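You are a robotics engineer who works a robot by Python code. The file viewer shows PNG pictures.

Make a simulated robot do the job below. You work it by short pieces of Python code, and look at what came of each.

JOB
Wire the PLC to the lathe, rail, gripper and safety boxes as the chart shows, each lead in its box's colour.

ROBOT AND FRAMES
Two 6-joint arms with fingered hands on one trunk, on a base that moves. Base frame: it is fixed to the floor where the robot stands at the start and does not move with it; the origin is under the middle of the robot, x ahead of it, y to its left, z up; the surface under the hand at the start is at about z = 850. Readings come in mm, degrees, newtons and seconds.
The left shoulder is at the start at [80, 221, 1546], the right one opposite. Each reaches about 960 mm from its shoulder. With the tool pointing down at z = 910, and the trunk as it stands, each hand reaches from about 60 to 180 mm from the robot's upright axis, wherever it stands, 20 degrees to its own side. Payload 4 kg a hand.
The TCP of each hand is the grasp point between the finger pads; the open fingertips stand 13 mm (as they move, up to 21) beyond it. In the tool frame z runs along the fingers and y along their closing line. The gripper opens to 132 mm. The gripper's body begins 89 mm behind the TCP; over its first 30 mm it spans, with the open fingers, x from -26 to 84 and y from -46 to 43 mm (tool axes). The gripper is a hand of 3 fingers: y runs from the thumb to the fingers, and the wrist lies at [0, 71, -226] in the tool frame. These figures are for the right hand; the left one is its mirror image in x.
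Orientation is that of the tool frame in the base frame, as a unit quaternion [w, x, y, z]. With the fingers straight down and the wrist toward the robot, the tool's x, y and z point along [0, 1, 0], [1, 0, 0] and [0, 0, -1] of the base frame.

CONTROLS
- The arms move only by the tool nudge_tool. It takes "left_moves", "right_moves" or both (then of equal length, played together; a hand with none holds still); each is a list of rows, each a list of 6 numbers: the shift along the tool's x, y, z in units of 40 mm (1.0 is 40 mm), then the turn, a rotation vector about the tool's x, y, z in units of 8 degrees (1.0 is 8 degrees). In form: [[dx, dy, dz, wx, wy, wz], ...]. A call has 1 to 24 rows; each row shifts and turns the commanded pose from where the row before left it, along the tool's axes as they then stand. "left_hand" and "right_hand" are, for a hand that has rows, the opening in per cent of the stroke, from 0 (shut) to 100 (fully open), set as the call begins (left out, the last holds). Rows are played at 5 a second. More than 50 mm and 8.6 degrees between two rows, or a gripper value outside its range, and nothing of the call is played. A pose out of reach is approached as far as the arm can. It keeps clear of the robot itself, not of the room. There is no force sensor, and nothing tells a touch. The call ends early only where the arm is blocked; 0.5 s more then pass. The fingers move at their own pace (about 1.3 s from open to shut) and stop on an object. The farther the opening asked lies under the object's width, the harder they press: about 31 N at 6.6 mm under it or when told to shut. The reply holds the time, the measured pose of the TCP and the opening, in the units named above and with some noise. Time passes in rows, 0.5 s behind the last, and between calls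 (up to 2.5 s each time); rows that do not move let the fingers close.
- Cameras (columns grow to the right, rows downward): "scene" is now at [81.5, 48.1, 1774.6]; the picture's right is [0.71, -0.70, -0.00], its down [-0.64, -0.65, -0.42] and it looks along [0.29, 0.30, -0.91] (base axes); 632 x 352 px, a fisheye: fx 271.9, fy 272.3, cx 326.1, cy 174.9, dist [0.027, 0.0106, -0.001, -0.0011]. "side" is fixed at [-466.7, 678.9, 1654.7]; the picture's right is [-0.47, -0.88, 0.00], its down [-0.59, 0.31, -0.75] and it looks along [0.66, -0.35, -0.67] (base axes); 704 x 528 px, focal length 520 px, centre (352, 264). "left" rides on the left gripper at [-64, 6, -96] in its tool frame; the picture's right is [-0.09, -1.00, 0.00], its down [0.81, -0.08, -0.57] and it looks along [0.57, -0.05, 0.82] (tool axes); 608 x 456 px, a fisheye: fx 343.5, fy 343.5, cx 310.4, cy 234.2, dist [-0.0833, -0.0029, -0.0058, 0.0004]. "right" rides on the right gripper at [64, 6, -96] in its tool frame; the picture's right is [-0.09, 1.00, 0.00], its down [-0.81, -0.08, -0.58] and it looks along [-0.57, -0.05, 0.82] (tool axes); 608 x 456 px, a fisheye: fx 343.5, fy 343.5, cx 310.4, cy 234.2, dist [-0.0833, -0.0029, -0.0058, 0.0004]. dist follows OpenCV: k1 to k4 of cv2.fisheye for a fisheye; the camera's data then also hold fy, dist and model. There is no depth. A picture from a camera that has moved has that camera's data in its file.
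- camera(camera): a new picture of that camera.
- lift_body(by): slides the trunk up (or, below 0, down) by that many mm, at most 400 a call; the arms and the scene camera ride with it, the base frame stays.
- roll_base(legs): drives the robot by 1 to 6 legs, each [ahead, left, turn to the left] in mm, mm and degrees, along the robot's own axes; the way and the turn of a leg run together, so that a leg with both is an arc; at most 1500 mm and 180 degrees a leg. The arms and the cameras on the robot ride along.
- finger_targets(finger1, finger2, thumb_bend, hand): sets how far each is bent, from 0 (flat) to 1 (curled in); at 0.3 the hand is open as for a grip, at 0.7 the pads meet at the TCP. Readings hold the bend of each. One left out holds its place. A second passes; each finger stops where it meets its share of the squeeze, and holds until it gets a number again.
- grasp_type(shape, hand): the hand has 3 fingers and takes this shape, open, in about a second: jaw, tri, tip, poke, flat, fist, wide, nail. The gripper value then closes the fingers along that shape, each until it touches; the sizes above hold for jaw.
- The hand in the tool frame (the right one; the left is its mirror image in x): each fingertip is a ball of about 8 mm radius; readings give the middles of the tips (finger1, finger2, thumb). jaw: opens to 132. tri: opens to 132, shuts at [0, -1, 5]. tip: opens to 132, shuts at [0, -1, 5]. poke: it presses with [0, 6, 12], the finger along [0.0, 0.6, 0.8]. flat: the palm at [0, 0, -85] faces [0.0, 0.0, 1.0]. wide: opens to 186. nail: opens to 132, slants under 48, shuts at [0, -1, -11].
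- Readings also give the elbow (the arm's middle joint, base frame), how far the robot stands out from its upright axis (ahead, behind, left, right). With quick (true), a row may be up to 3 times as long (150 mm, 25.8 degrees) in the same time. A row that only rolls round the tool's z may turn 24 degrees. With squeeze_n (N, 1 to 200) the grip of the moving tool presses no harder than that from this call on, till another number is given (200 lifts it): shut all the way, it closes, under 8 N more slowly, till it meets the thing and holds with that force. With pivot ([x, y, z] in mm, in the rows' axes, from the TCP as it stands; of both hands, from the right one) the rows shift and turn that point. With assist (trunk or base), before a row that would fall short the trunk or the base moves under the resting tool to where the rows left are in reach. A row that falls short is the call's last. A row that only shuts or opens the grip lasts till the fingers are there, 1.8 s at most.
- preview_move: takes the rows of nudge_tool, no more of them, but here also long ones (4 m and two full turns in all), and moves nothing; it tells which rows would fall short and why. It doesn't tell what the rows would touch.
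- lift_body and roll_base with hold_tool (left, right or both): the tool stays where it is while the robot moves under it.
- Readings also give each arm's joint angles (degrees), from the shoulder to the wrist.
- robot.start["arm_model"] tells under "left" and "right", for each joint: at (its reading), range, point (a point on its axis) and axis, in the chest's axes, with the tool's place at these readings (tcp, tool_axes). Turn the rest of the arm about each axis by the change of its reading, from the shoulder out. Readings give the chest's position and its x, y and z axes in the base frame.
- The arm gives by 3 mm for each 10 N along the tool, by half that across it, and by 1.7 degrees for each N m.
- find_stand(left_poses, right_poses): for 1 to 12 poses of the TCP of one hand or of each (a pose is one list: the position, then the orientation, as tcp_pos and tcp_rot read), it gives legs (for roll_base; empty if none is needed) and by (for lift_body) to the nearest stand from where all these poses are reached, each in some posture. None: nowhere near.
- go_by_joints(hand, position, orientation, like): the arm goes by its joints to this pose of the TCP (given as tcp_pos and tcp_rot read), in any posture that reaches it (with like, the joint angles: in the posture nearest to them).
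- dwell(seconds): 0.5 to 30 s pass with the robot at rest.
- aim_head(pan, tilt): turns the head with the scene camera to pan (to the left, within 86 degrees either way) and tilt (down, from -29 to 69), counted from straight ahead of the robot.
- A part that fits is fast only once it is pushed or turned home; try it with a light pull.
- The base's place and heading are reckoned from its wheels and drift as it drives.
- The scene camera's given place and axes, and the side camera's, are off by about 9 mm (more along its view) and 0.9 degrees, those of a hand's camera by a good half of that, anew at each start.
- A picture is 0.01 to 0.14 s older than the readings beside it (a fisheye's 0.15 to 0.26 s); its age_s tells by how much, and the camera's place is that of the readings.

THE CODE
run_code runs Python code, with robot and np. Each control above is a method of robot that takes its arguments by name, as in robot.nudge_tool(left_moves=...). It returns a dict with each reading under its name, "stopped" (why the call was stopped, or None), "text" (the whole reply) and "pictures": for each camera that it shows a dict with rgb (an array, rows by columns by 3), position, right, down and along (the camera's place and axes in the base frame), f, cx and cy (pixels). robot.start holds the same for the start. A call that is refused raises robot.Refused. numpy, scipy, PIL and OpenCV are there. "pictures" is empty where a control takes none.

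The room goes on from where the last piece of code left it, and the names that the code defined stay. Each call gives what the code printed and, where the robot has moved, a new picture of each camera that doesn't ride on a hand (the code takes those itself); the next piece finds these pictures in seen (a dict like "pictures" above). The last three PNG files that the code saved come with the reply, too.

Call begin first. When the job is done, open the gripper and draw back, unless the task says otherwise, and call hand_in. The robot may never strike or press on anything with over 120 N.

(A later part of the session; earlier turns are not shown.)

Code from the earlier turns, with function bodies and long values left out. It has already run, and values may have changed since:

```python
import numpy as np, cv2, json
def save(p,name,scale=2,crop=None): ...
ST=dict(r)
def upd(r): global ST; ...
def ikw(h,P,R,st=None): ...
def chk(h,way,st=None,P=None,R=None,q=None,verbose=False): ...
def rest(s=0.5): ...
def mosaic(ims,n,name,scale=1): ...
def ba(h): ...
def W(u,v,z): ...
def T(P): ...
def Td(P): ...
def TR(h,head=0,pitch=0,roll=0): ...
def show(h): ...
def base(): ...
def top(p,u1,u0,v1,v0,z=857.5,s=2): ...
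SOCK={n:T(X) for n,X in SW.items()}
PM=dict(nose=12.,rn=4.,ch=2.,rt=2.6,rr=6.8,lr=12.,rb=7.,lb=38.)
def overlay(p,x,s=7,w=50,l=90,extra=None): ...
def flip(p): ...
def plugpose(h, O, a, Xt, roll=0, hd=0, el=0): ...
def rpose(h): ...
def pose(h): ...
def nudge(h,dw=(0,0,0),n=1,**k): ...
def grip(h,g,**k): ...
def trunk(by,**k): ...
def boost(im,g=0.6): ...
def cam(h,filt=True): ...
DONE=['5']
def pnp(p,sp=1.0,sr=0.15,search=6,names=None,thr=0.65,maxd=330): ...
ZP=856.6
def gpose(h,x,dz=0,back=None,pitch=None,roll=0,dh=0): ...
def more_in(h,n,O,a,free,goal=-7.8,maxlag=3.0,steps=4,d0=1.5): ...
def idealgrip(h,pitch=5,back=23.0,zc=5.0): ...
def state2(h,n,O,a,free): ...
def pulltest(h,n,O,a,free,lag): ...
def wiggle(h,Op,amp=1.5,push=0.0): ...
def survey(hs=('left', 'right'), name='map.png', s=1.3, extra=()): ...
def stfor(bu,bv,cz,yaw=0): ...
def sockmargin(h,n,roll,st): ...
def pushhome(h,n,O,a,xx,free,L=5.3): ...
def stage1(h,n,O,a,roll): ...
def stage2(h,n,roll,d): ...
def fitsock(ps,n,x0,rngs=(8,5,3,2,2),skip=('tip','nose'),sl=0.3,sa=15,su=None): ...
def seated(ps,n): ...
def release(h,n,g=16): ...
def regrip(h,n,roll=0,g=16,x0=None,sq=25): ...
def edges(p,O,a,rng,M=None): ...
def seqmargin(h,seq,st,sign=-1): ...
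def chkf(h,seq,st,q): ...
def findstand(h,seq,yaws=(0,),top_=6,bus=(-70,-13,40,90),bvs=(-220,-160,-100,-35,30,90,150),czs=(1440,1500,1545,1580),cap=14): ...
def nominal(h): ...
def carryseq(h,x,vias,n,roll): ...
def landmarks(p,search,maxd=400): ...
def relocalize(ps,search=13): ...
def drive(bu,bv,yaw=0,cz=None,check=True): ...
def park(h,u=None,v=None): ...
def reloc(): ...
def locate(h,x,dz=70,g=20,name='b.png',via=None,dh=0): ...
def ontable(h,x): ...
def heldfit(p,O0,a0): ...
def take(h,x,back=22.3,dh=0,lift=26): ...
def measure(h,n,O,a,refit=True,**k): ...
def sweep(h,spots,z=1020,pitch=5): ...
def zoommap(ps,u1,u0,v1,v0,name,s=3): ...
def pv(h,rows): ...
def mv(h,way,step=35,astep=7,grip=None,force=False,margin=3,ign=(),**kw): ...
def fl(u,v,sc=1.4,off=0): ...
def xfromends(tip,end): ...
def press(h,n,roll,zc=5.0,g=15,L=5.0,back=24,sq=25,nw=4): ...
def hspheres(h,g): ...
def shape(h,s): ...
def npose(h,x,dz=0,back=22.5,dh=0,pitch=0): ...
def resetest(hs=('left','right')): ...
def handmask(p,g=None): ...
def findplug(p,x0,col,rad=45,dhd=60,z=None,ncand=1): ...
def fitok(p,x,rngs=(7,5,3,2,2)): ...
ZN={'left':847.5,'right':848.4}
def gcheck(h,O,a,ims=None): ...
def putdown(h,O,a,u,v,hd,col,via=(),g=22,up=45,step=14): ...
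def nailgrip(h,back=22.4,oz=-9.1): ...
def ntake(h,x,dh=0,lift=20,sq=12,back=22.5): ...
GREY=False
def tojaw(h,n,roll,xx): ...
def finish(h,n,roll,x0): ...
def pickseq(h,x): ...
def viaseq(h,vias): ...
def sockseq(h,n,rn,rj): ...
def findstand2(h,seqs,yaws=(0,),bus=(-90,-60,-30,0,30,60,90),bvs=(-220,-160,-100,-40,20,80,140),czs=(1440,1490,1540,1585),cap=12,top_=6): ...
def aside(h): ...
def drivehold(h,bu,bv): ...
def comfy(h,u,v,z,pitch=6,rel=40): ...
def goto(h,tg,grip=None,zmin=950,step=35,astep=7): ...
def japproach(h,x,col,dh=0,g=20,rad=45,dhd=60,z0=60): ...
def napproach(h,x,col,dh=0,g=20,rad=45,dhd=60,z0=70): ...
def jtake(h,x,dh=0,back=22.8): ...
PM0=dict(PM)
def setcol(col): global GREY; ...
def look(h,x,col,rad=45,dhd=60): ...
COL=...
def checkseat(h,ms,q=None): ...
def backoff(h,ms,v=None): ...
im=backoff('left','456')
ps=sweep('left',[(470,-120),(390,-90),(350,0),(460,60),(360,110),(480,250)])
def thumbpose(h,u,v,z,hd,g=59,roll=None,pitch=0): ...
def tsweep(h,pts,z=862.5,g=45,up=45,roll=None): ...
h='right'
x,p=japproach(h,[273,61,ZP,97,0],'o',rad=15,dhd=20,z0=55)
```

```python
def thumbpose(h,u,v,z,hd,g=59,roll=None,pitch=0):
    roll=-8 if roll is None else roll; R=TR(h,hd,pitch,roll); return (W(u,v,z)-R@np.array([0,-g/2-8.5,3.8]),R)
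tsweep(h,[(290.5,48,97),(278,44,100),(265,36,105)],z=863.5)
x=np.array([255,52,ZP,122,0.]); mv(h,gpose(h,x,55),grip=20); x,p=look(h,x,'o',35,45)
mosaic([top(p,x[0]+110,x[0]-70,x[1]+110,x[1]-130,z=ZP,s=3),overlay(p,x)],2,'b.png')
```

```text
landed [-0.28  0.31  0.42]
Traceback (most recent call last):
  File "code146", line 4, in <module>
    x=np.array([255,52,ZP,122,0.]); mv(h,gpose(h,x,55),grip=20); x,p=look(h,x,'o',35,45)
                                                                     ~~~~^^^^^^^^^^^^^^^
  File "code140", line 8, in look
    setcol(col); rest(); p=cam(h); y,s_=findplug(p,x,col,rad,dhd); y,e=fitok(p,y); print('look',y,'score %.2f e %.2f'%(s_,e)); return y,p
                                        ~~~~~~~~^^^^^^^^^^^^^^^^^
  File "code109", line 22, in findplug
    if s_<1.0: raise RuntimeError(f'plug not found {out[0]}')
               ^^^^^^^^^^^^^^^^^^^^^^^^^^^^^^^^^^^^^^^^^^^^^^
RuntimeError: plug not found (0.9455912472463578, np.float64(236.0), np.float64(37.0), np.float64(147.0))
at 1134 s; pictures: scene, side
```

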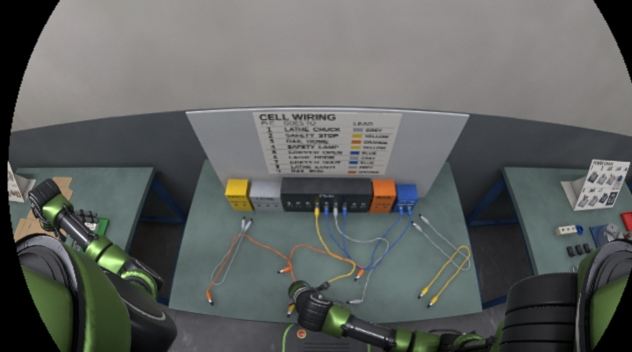

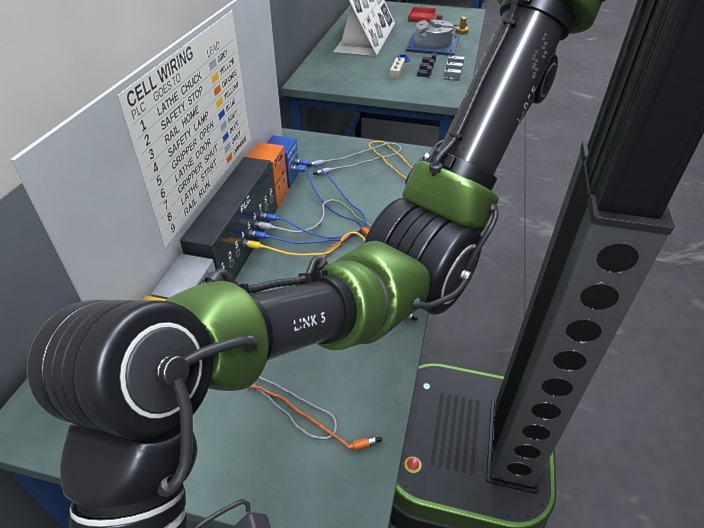

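```python
grip(h,70); x,p=look(h,[236,37,ZP,147,0],'o',25,30)
mosaic([top(p,360,170,160,-80,z=ZP,s=3),overlay(p,x)],2,'b.png')
for dh in(0,-5,-10): print(dh,[(round(float(m),1),q_) for m,q_ in ikw(h,*npose(h,x,0,dh=dh))[:2]])
```

```text
look [234.56  39.19 856.6  145.08   0.  ] score 1.61 e 0.27
0 [(10.3, array([ -65.71,  -14.59,    0.  ,   86.92,  -12.28,  -33.1 , -161.7 ])), (-3.7, array([-65.71, -14.59,   0.  ,  86.92, 167.72,  33.1 ,  18.3 ]))]
-5 [(20.7, array([ -67.05,  -14.38,    0.  ,   86.75,  -18.98,  -34.77, -151.3 ])), (3.0, array([-67.05, -14.38,   0.  ,  86.75, 161.02,  34.77,  28.7 ]))]
-10 [(30.1, array([ -68.33,  -14.07,    0.  ,   86.5 ,  -24.73,  -37.05, -141.85])), (8.7, array([-68.33, -14.07,   0.  ,  86.5 , 155.27,  37.05,  38.15]))]
at 1136 s; pictures: scene, side, b.png
```

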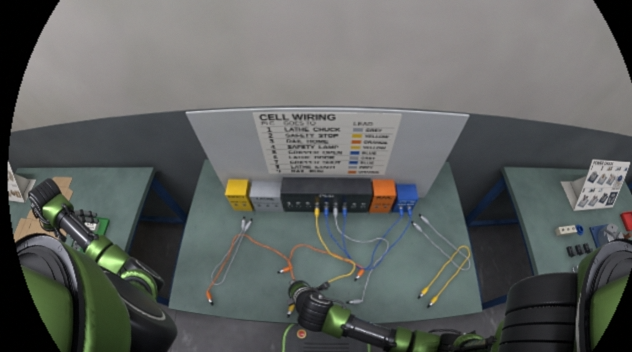

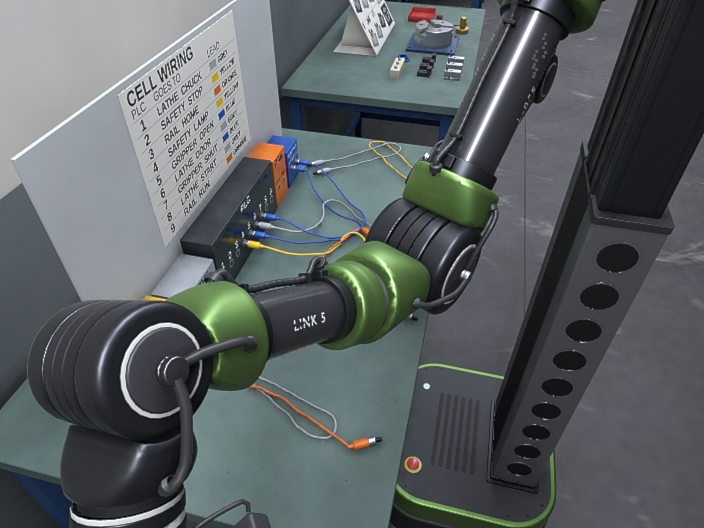

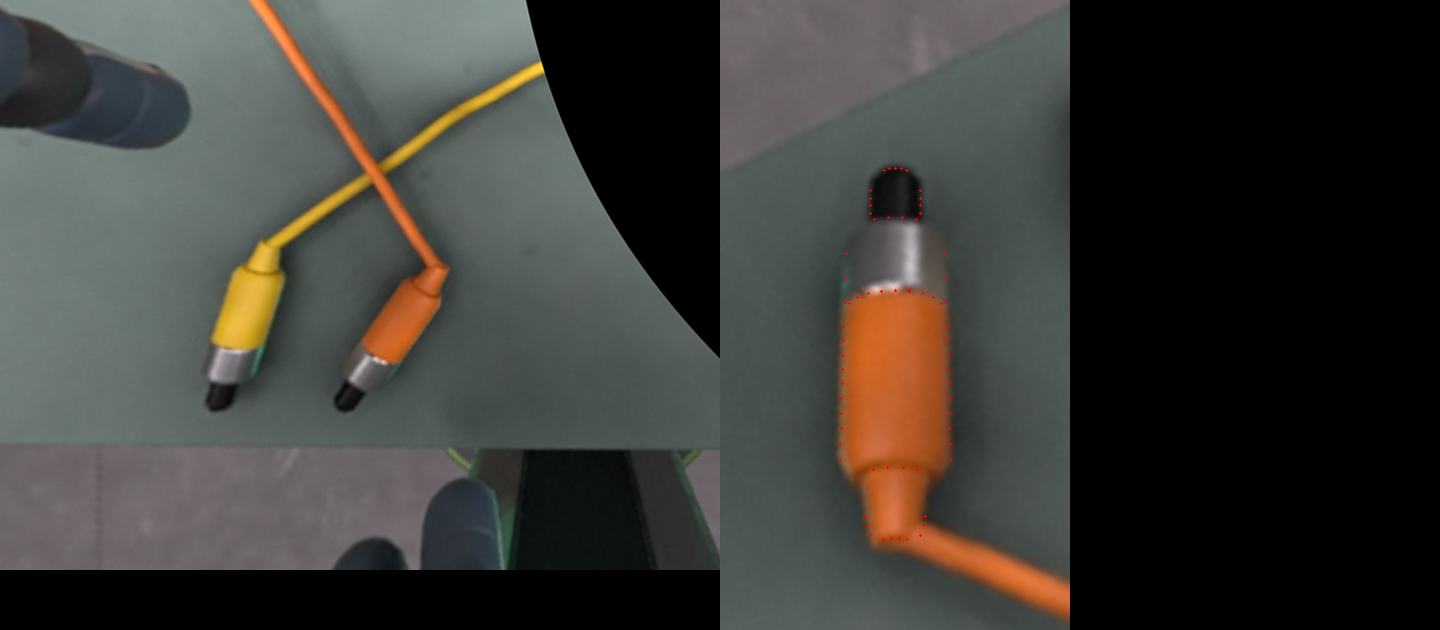

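```python
mv(h,gpose(h,x,50),grip=19); x,p=look(h,x,'o',15,15)
O,a,ims=jtake(h,x,back=22.0)
ok=True
for (u,v,z,hd) in ((290,90,900,120),(380,150,920,85),(480,140,925,55)):
    mv(h,plugpose(h,O,a,[u,v,z],0,hd=hd),step=12,astep=4); O,a,ok=gcheck(h,O,a,ims)
    if not ok: break
mosaic(ims[-4:]+[boost(flip(cam(h)))],5,'a.png',0.7); show(h)
```

```text
look [234.22  39.65 856.6  145.01   0.  ] score 1.63 e 0.32
 O [-21.29  -0.96   9.75] a [-1.    0.    0.05] e 0.36 cmd [252.03  26.1  864.  ] read [252.69  25.09 864.7 ]
{'body': 0.43, 'end': -0.43, 'front': -0.4, 'joint': -0.04, 'neck': -0.52, 'nose': -0.17, 'relief': 0.03, 'ring': 0.46, 'tip': 0.31}
held [-21.52  -0.81   9.77] [-1.   -0.06  0.05] 0.39 11.3
lifted [-21.33  -0.62   9.76] [-1.   -0.06  0.05] 0.39 11.3
  grip [-21.2   -0.82   9.75] [-1.   -0.06  0.05] e 0.62 w 10.6 at [290.77  89.99 900.49 119.93  -0.31]
  grip [-21.18  -0.75   9.75] [-1.   -0.06  0.05] e 0.63 w 10.6 at [380.68 149.31 920.32  85.22   0.05]
  grip [-20.97  -0.78   9.74] [-1.   -0.06  0.05] e 0.71 w 10.6 at [480.39 139.37 924.45  55.19   0.03]
right UVZ [468.56 121.64 932.78] head 58.3 z [ 0.03  0.05 -1.  ] grip 10.6 q [-55.3, 21.6, 0.0, 59.2, -40.9, -78.3, -84.5]
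at 1153 s; pictures: scene, side
```

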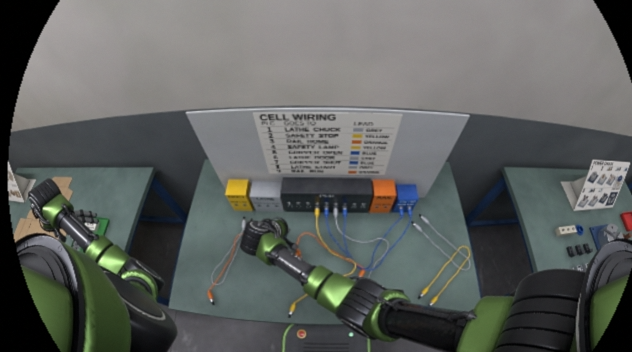

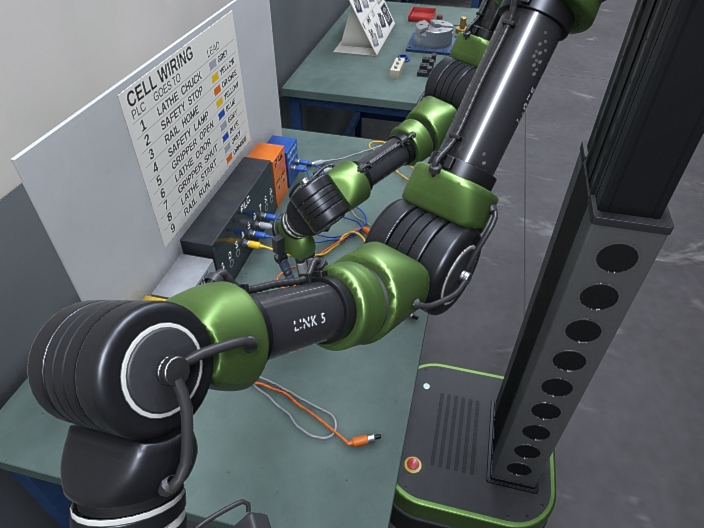

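```python
_save=save
def save(p,name,scale=2,crop=None):
    im=p['rgb'] if isinstance(p,dict) else p; w_=(crop[2]-crop[0]) if crop else np.asarray(im).shape[1]
    _save(p,name,min(scale,1950/w_),crop)
p=cam(h); sc=cam('scene')
mosaic([ims[-1],boost(flip(p)),cv2.resize(sc['rgb'][170:330,190:400].astype(np.uint8),None,fx=2.85,fy=2.85,interpolation=cv2.INTER_CUBIC)],3,'a.png',1)
print(chk(h,[plugpose(h,O,a,[555,100,900],0,hd=30),plugpose(h,O,a,[560,90,856],0,hd=20)])[:2])
```

```text
(-99, 999)
at 1153 s; pictures: a.png
```

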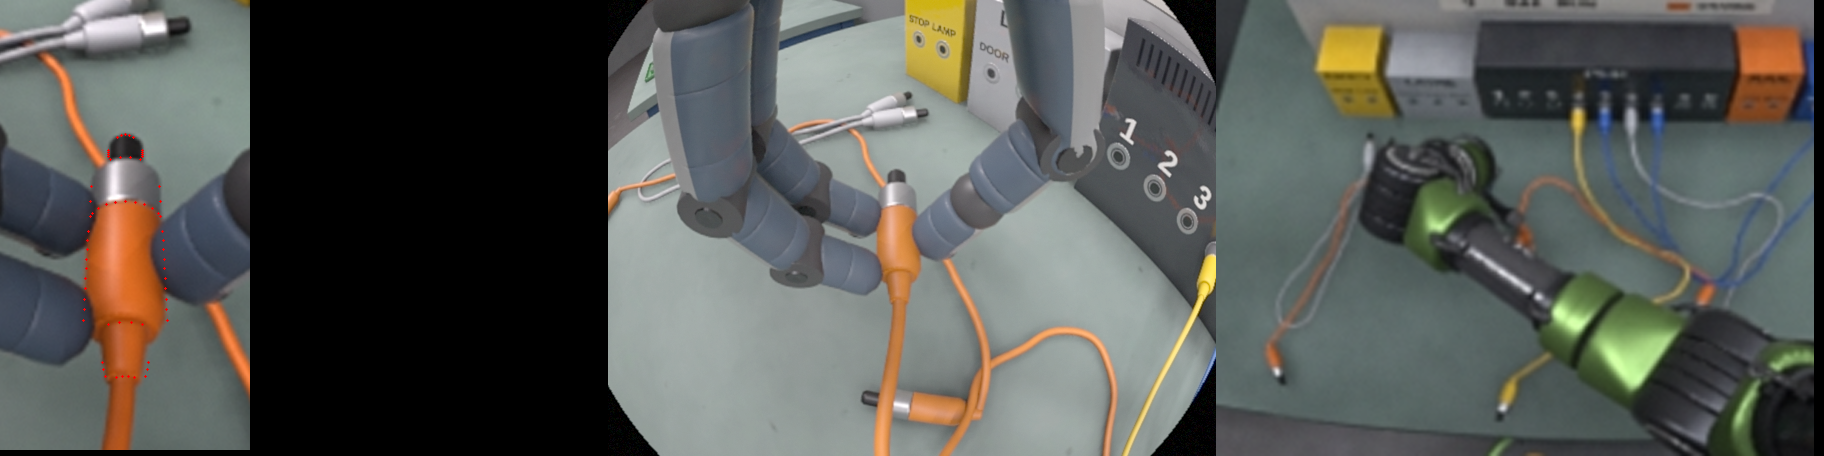

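```python
upd(robot.lift_body(by=-90.0,hold_tool='right')); rest(); resetest(); print(base())
O,a,ok=gcheck(h,O,a)
x,p=putdown(h,O,a,568,80,12,'o',via=[plugpose(h,O,a,[545,105,905],0,hd=35),plugpose(h,O,a,[578,85,885],0,hd=18)],up=50,step=11); xO2L=x.copy()
mosaic([top(p,640,380,240,-140,z=ZP,s=2.2),boost(flip(p))],2,'a.png',1)
```

```text
[  28.6   -43.77    0.01 1496.2 ]
  grip [-20.97  -0.82   9.74] [-1.   -0.05  0.05] e 0.73 w 10.7 at [480.05 139.94 925.53  55.33   0.04]
plug not found (0.3142737223476201, np.int64(547), np.int64(41), np.int64(67))
at 1167 s; pictures: scene, side, a.png
```

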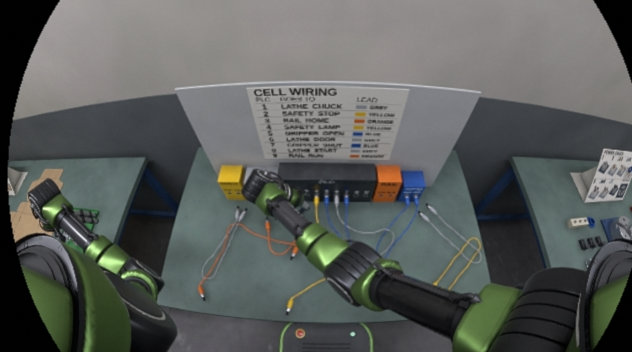

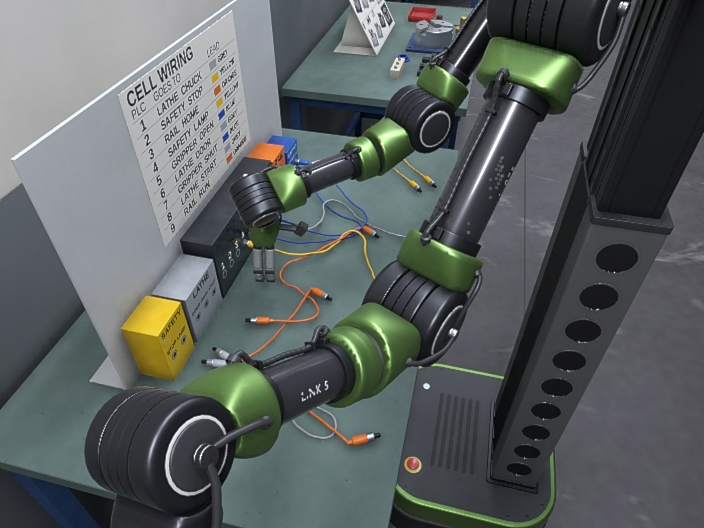

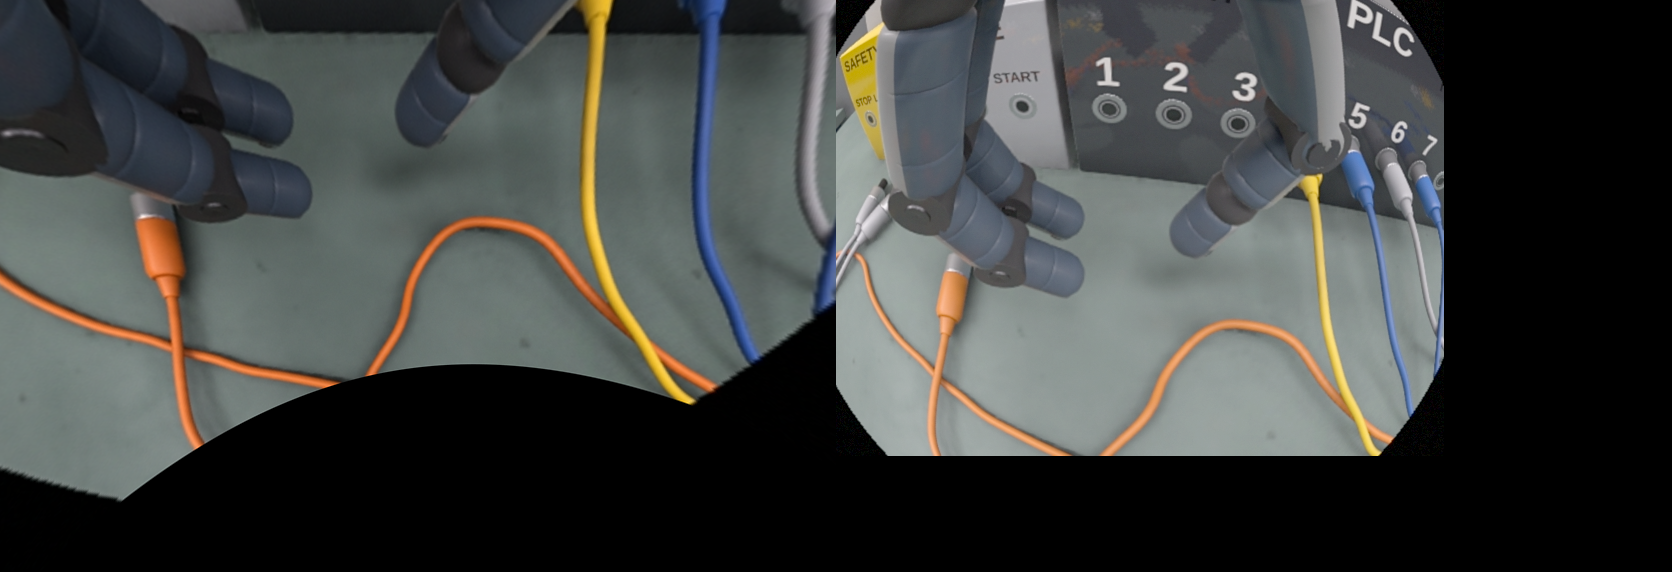

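```python
goto('right',comfy('right',450,-430,1010)); trunk(min(90,ST['trunk travel left (down, up)'][1]-1)); print(base())
h='left'
x,p=japproach(h,[558,170,ZP,7,0],'o',rad=30,dhd=30)
O,a,ims=jtake(h,x,back=22.2)
mosaic(ims+[boost(flip(cam(h)))],5,'a.png',0.8)
```

```text
[  28.6   -43.77    0.01 1585.3 ]
look [551.5  173.24 856.6   12.06   0.  ] score 1.64 e 0.27
 O [22.08 -0.72  8.94] a [ 1.   -0.01  0.06] e 0.55 cmd [528.96 168.6  863.1 ] read [529.15 168.51 865.4 ]
{'body': 0.62, 'end': 0.41, 'front': -0.01, 'joint': -0.29, 'neck': -0.11, 'nose': -0.18, 'relief': -0.44, 'ring': 0.57, 'tip': 0.77}
held [21.22 -3.69  8.89] [ 1.   -0.05  0.06] 0.36 13.4
lifted [22.02 -3.56  8.93] [ 1.   -0.07  0.06] 0.46 12.3
at 1186 s; pictures: scene, side, b.png, a.png
```

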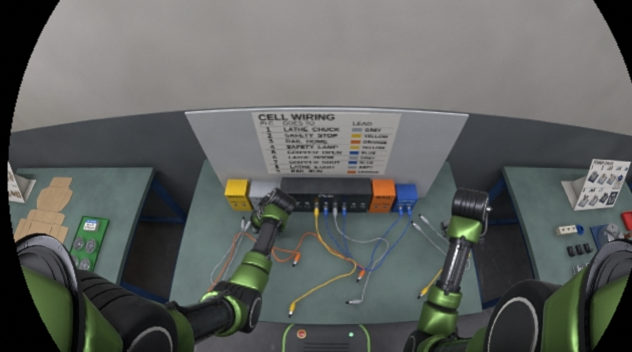

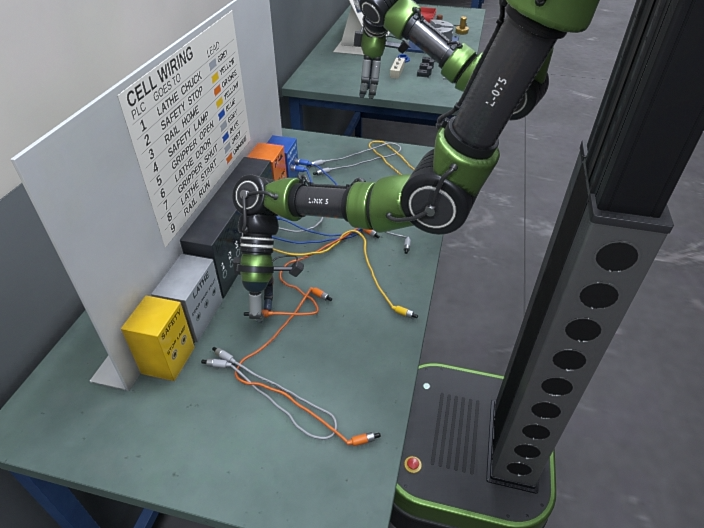

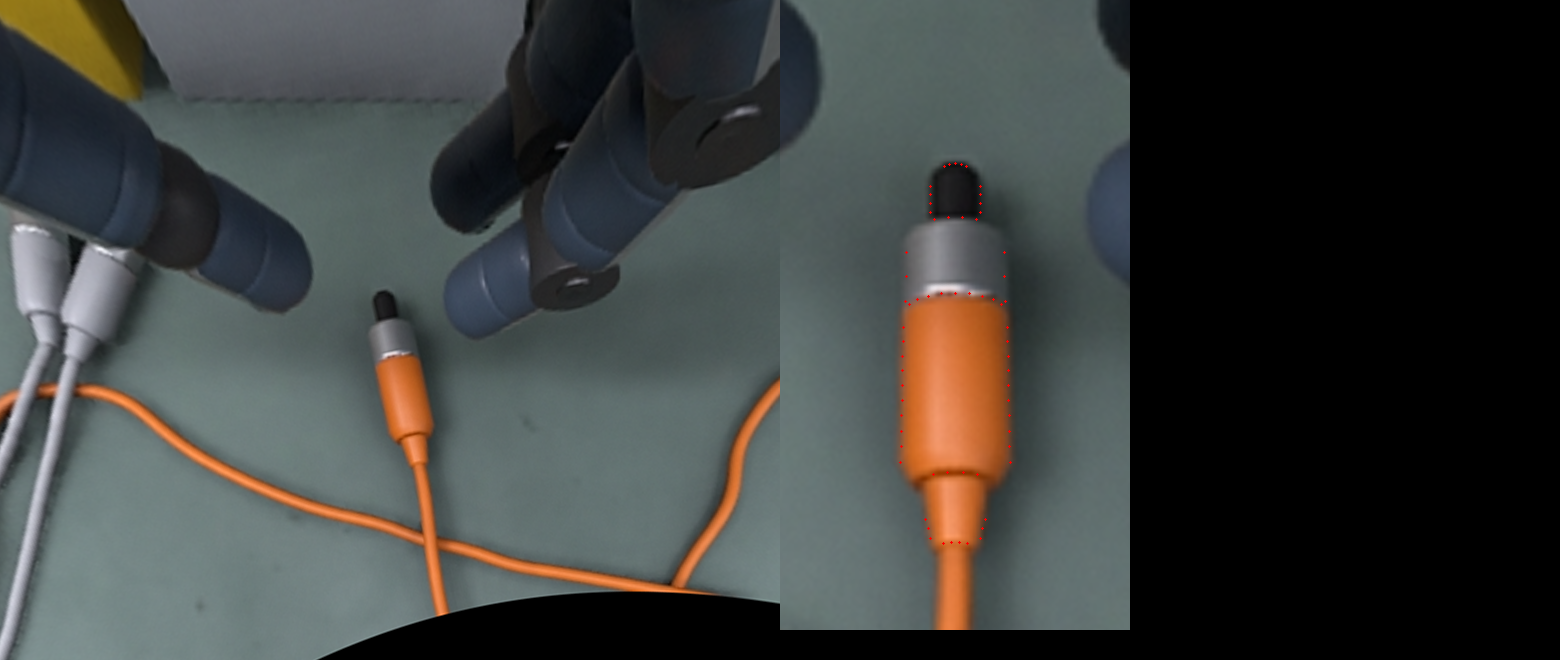

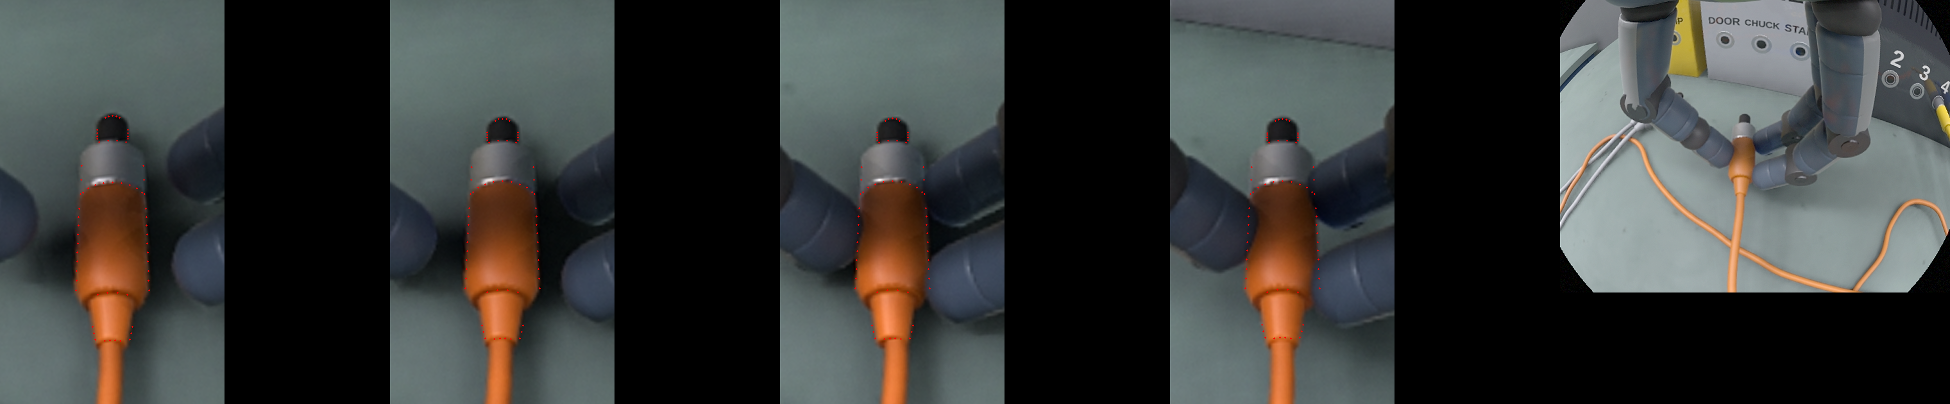

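```python
PM0o=True
def setcol(col):
    global GREY
    GREY=(col=='g'); PM.update(PM0)
    if col in'yo': PM.update(rb=7.55,rr=7.25,r2=5.15,r3=3.05)
n='3'; roll=-19; setcol('o')
mv(h,[plugpose(h,O,a,[570,110,905],-8,hd=-8),plugpose(h,O,a,[590,40,908],-15,hd=-10),plugpose(h,O,a,SOCK[n]+[-55,0,6],roll)],step=12,astep=4)
ims0=[]; O,a,ok=gcheck(h,O,a,ims0)
if ok:
    q,x,err,O,a,d,ims=stage1(h,n,O,a,roll)
    mosaic(ims+ims0,5,'a.png',1.3)
else: mosaic(ims0+[boost(flip(cam(h)))],2,'a.png',1.3)
```

```text
grip [21.74 -3.55  8.91] [ 1.   -0.07  0.05] e 0.55 w 12.2 at [577.82  30.94 906.77   0.12   0.  ]
3 err [-43.22  -2.01  -1.48   0.29   0.01] O [21.63 -3.59  8.89] a [-0.07  0.05] e 0.59 ['CHUCK', 'START', '2', '3', '8', '9', 'tCHUCK', 'tSTART', 't2', 't3', 't4', 't7', 't8', 't9'] (array([-1.2 , -1.91, -1.  ]), 0.11, array([0.08, 0.09, 0.18])) w 12.1
3 err [-25.82   0.5    1.15   0.12  -0.05] O [21.67 -3.52  8.92] a [-0.07  0.06] e 0.62 ['CHUCK', 'START', '2', '3', '8', '9', 'tCHUCK', 'tSTART', 't2', 't3', 't7', 't8', 't9', 'tLATHEb'] (array([-0.92, -2.39, -0.57]), 0.13, array([0.07, 0.08, 0.13])) w 12.1
3 err [-16.91   0.38   0.16   0.4    0.05] O [21.59 -3.65  8.87] a [-0.07  0.05] e 0.51 ['START', '8', '9', 'tSTART', 't2', 't3', 't6', 't7', 't8', 't9'] (array([-0.94, -1.8 , -0.77]), 0.11, array([0.08, 0.11, 0.13])) w 12.1
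3 err [-13.91  -0.53   0.59   0.38   0.03] O [21.58 -3.64  8.87] a [-0.07  0.05] e 0.54 ['START', '8', '9', 'tSTART', 't2', 't3', 't6', 't7', 't8', 't9'] (array([-0.97, -2.1 , -0.48]), 0.12, array([0.08, 0.11, 0.13])) w 12.1
3 err [-11.93  -0.47   0.04   0.28   0.03] O [21.61 -3.62  8.88] a [-0.07  0.05] e 0.79 ['START', '8', '9', 'tSTART', 't2', 't3', 't6', 't7', 't8', 't9'] (array([-0.52, -1.92, -0.82]), 0.11, array([0.08, 0.11, 0.12])) w 12.1
    lag [-0.05  0.08 -0.55 -0.    0.  ] progress 1.98
3 err [-10.55   0.27  -0.06  -0.67   0.  ] O [21.06 -3.81  8.77] a [-0.05  0.06] e 0.54 ['START', '8', '9', 'tSTART', 't2', 't3', 't6', 't7', 't8', 't9'] (array([-0.9 , -1.89, -0.95]), 0.11, array([0.08, 0.11, 0.12])) w 10.8
    lag [-0.13  0.58 -0.65 -0.01 -0.03] progress 1.38
3 err [-9.64  0.11  0.07 -0.34 -0.03] O [20.8  -3.87  8.73] a [-0.06  0.06] e 0.56 ['START', '8', '9', 'HOME', 'tSTART', 't2', 't3', 't6', 't7', 't8', 't9'] (array([-1.43, -2.12, -1.16]), 0.18, array([0.08, 0.1 , 0.12])) w 11.6
    lag [-0.96  0.35 -0.52  0.01 -0.06] progress 0.91
3 err [-7.13 -0.04 -0.09 -0.28  0.02] O [20.94 -3.84  8.75] a [-0.06  0.06] e 0.54 ['START', '8', '9', 'HOME', 'tSTART', 't2', 't3', 't6', 't7', 't8', 't9'] (array([-0.9 , -1.95, -0.87]), 0.15, array([0.08, 0.11, 0.11])) w 11.6
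    lag [-0.09  0.24 -0.68  0.01 -0.01]
at 1202 s; pictures: scene, side, a.png
```

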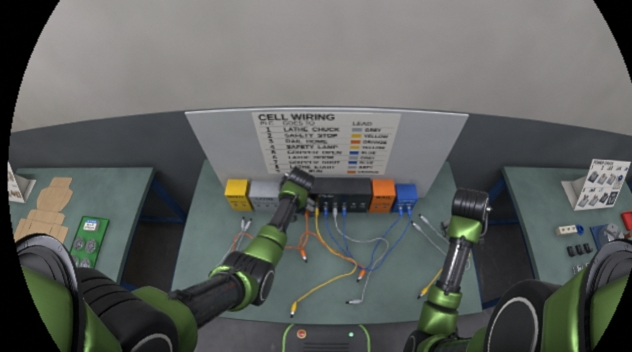

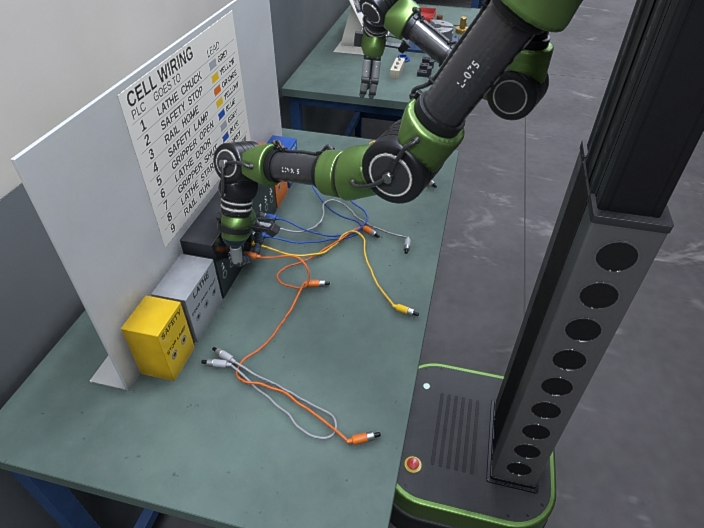

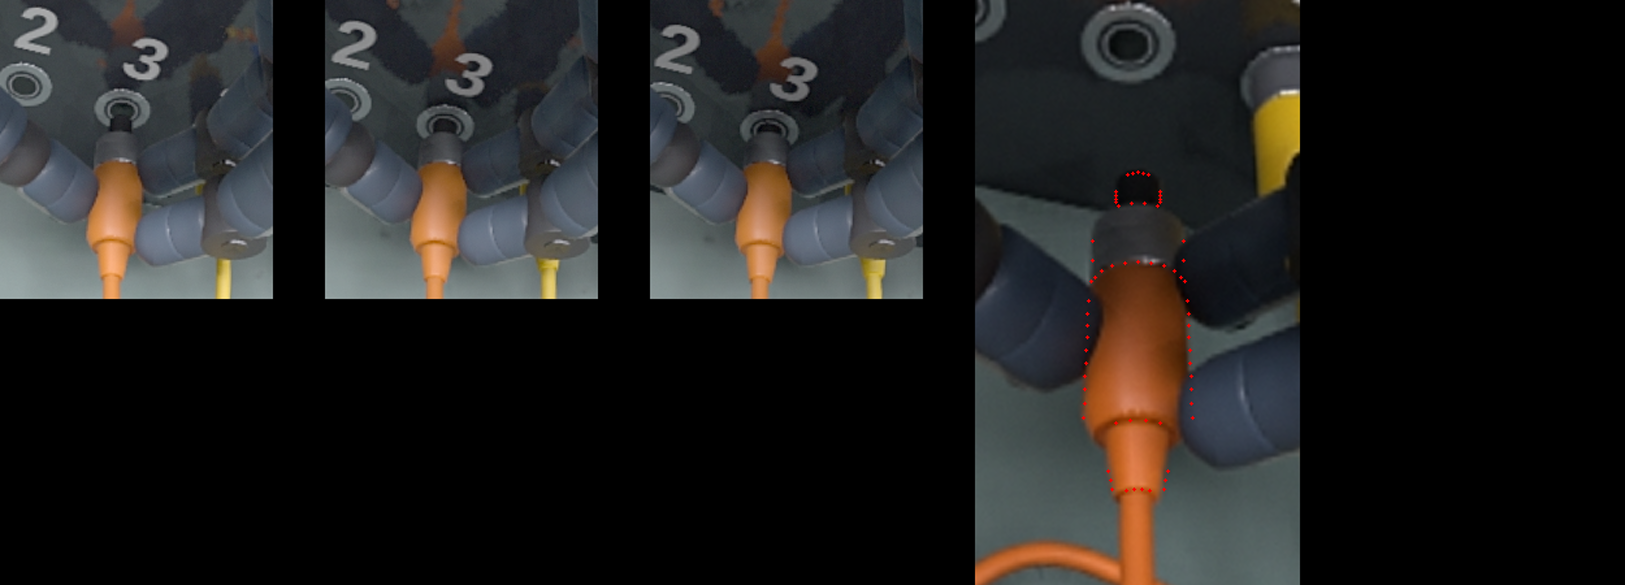

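```python
nudge(h,(min(0,d[0]+0.3),0,0),contact=True)
q,xx,O,a,free,ims=finish(h,n,roll,None)
if n in DONE:
    im=backoff('left','345')
    ps=sweep('left',[(470,-120),(390,-90),(460,40),(370,60),(480,250)])
    zoommap(ps,650,200,420,-300,'a.png',s=2.3); save(im,'b.png',1)
else: mosaic(ims,6,'a.png',0.9)
```

```text
free plug [-7.08 -0.04 -0.11  0.36  1.57] 0.26
before closing [-7.05 -0.06 -0.2   0.46  1.83] 0.2 (array([23.49, -0.14,  7.21]), array([ 1.  , -0.03,  0.07]))
closed [-6.99  0.33 -0.08 -1.91  0.97] 0.22 [23.84 -0.68  6.97] [1.  0.  0.1] 12.1
  plug [-6.12  0.09 -0.56  0.22  0.01] e 0.33 slip -0.34 lag [-3.05 -0.38 -0.46] w 12.2 13
  plug [-4.54  0.38 -1.    0.59 -0.05] e 0.40 slip -0.74 lag [-4.29 -0.6  -0.88] w 12.2 12
  plug [-1.6   0.5  -0.46  0.03  0.11] e 0.34 slip -0.57 lag [-3.55 -0.35 -0.4 ] w 12.1 12
  plug [-0.52  0.88 -0.46  0.5  -0.28] e 0.36 slip -0.76 lag [-3.98 -0.48 -0.25] w 12.2 11
  plug [-0.36  0.35 -0.34 -0.47 -0.25] e 0.36 slip -0.88 lag [-5.03 -0.67 -0.14] w 12.6 11
  plug [-0.5   0.08  0.22 -0.14  0.21] e 0.40 slip -0.17 lag [ 0.31 -0.68  0.33] w 12.6 11
  plug [-0.68  0.61 -0.61  0.   -0.15] e 0.33 slip -0.75 lag [-4.36 -0.58 -0.35] w 12.9 11
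SEATED 3 [-0.97  0.19 -0.02 -0.23  0.04] 0.29
seat {'3': (-0.96, 0.21), '4': (-0.71, 0.25), '5': (-0.32, 0.32)}
at 1249 s; pictures: scene, side, a.png, b.png
```

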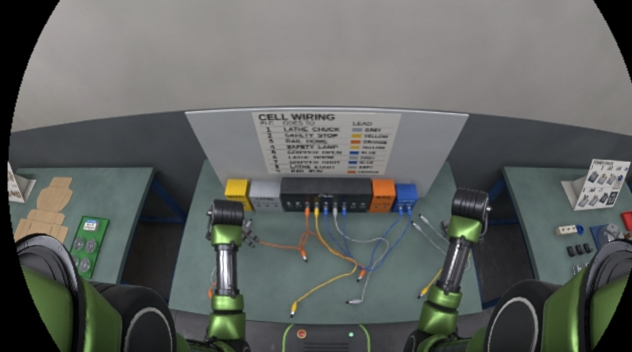

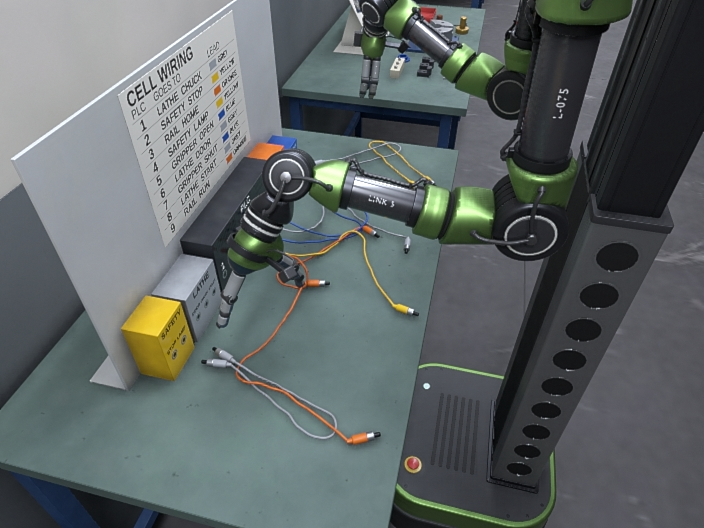

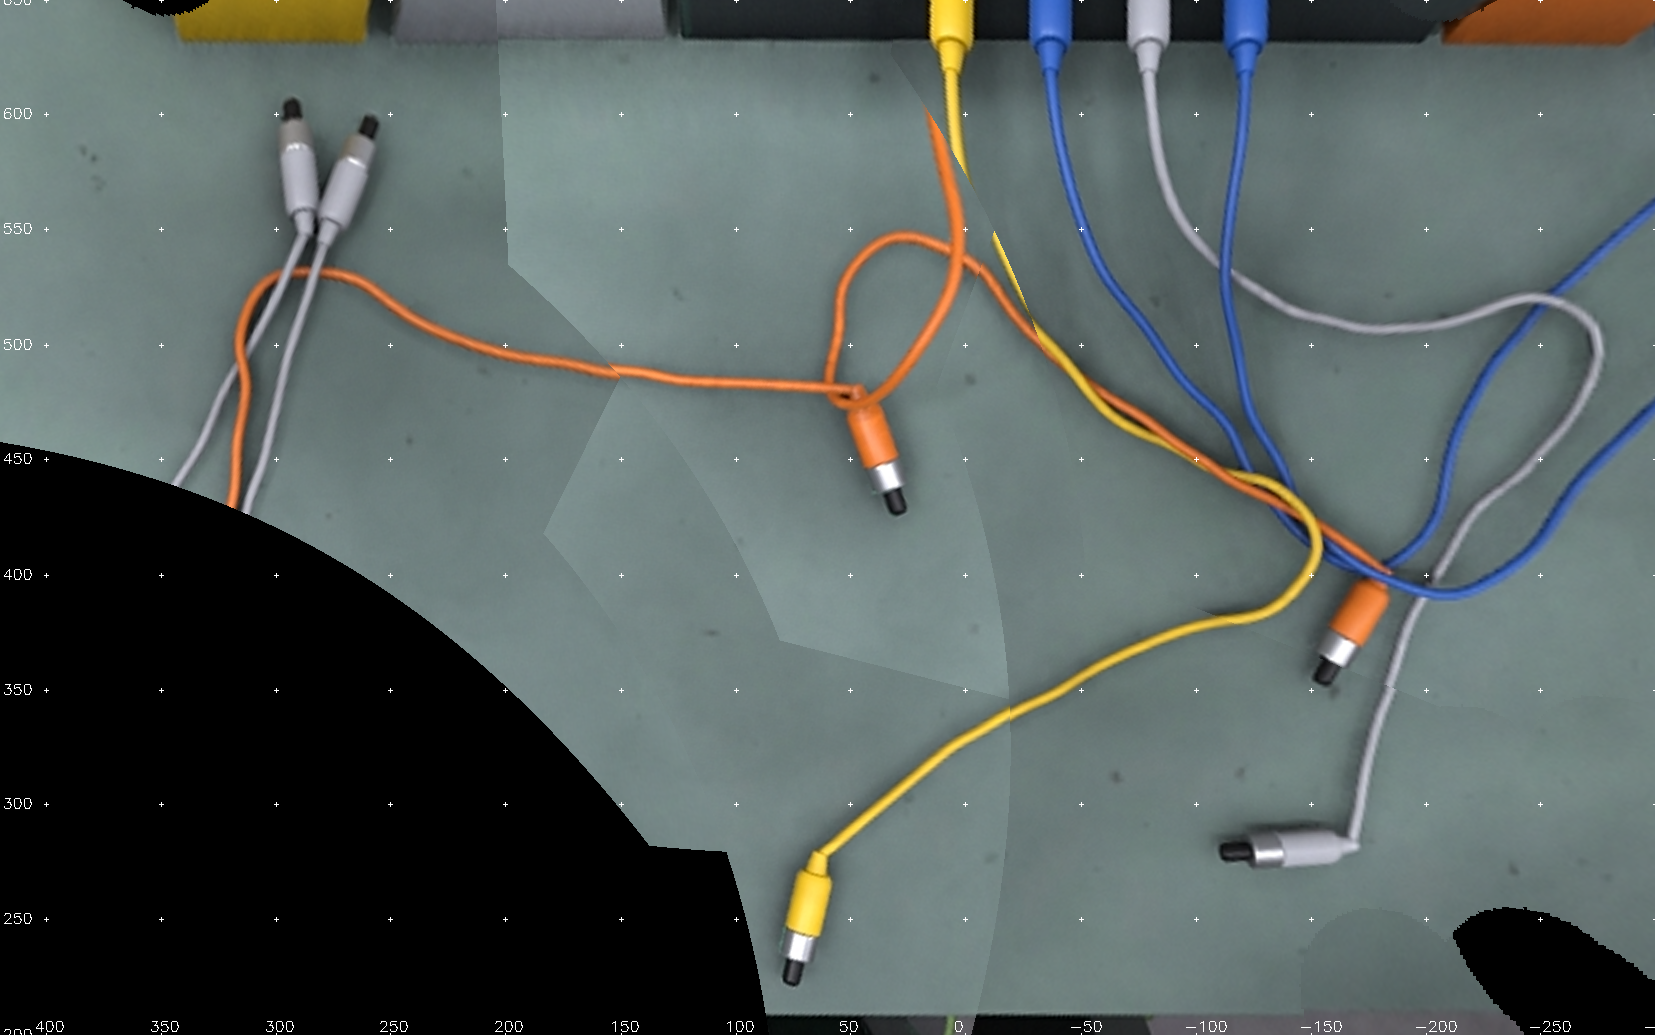

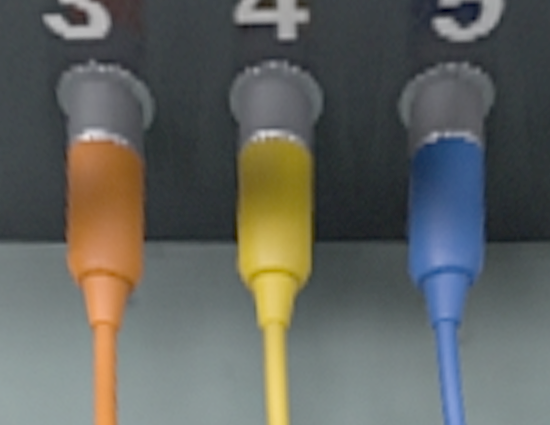

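```python
def checkseat(h,ms,q=None):
    global GREY
    if q is None: rest(); q,o,inf=pnp(cam(h),sp=2)
    out={}
    for m in ms: setcol('b'); GREY=COL[m]=='g'; xx,e=seated([q],m); out[m]=(round(float(xx[0]-SOCK[m][0]),2),round(e,2))
    print('seat',out); vs=[SOCK[m][1] for m in ms]
    return boost(top(q,650,565,max(vs)+20,min(vs)-20,z=905,s=5))
goto('left',comfy('left',430,430,1080)); aside('left'); trunk(-70)
h='right'; shape(h,'nail')
def cpose(h,u,v,hd,dz): return (W(u,v,ZN[h]+dz),TR(h,hd,0))
goto(h,cpose(h,484,92,88,55),grip=14,zmin=935); rest(); p=cam(h); show(h)
im=top(p,560,400,200,0,z=854,s=4).copy()
for u in range(400,561,20):
    for v in range(0,201,20): cv2.drawMarker(im,(int((200-v)*4),int((560-u)*4)),(255,255,255),cv2.MARKER_CROSS,5)
mosaic([im,boost(flip(p))],2,'a.png',1)
```

```text
right UVZ [482.58  92.53 905.17] head 88.1 z [-0.  0. -1.] grip 17.8 q [-50.3, 13.6, 0.0, 78.1, -32.9, -67.9, -122.0]
at 1262 s; pictures: scene, side, a.png
```

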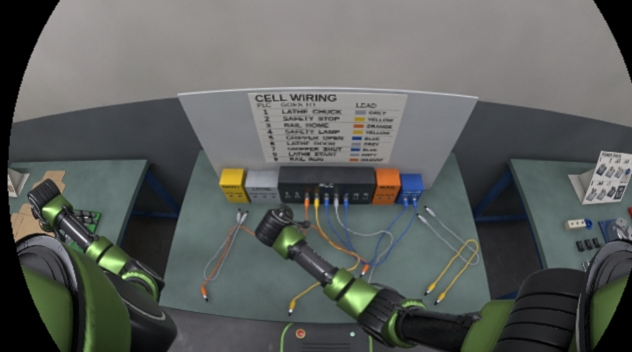

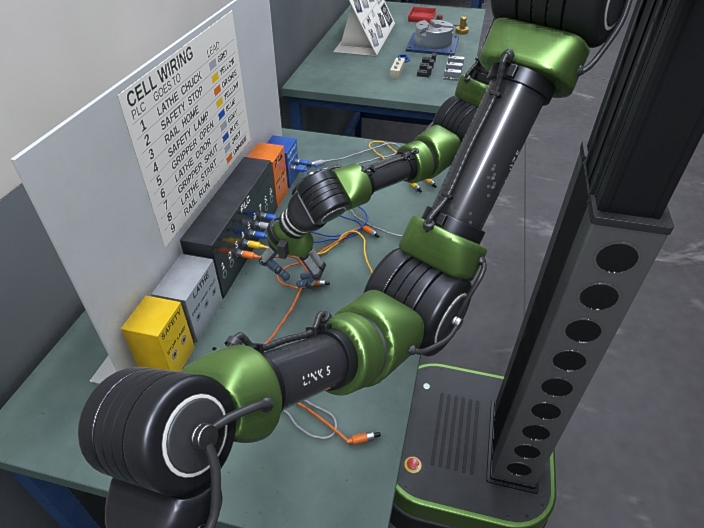

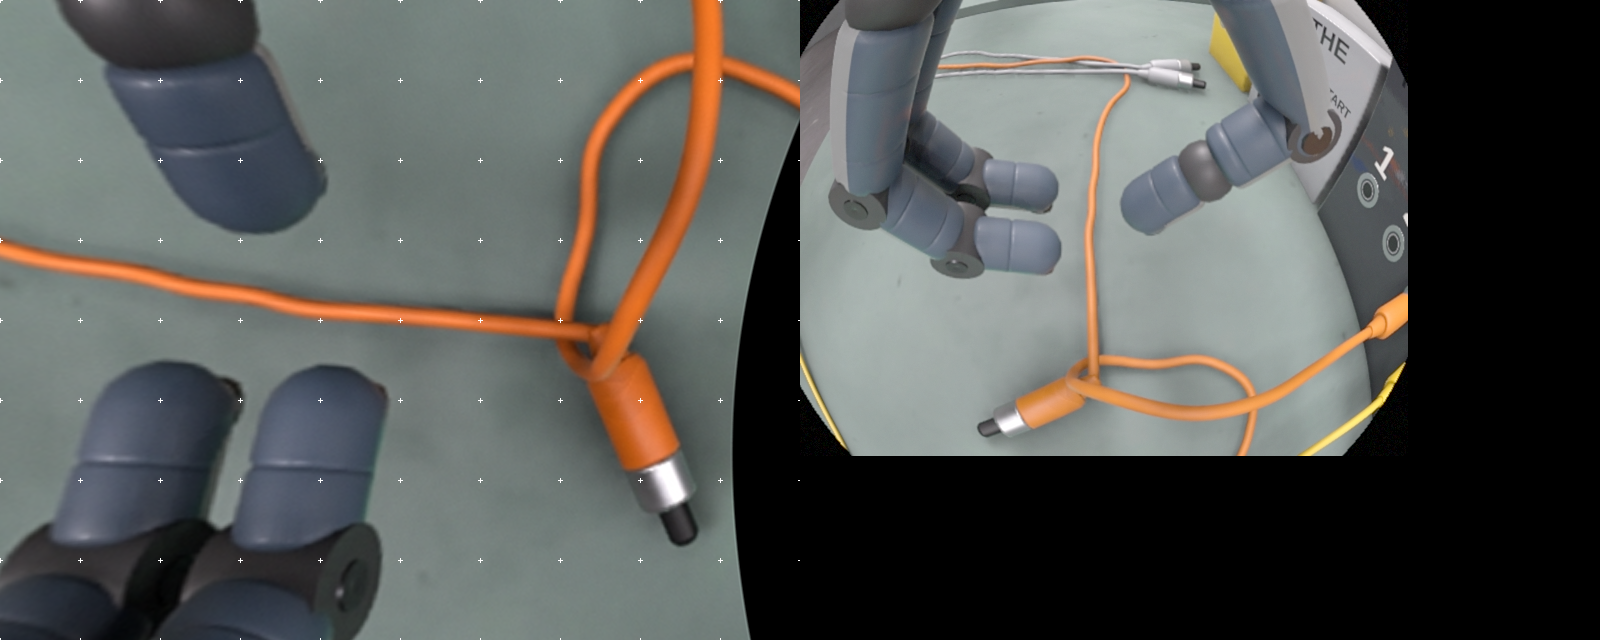

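```python
mv(h,cpose(h,481,90,87,12),step=15); rest(); p=cam(h); ims=[boost(flip(p))]
mv(h,cpose(h,481,90,87,-1.5),step=4,contact=True,margin=0); rest(); print(T(rpose(h)[0])); p=cam(h,False); ims+=[boost(flip(p))]
grip(h,0,squeeze_n=6); rest(); print(ST['right_grip_width'],ST['right_fingertips']); ims+=[boost(flip(cam(h,False)))]
nudge(h,(0,0,14),n=3); rest(); print(ST['right_grip_width'],ST['right_fingertips']); ims+=[boost(flip(cam(h)))]
mosaic([i[100:456,150:500] for i in ims],4,'a.png',1.35)
```

```text
[481.14  89.67 849.7 ]
0.0 [[12.0, 6.0, -10.8], [-11.9, 8.1, -9.8], [-0.4, -9.0, -12.1]]
0.0 [[12.0, 6.0, -10.8], [-11.9, 8.1, -9.8], [-0.2, -7.7, -12.2]]
at 1269 s; pictures: scene, side, a.png
```

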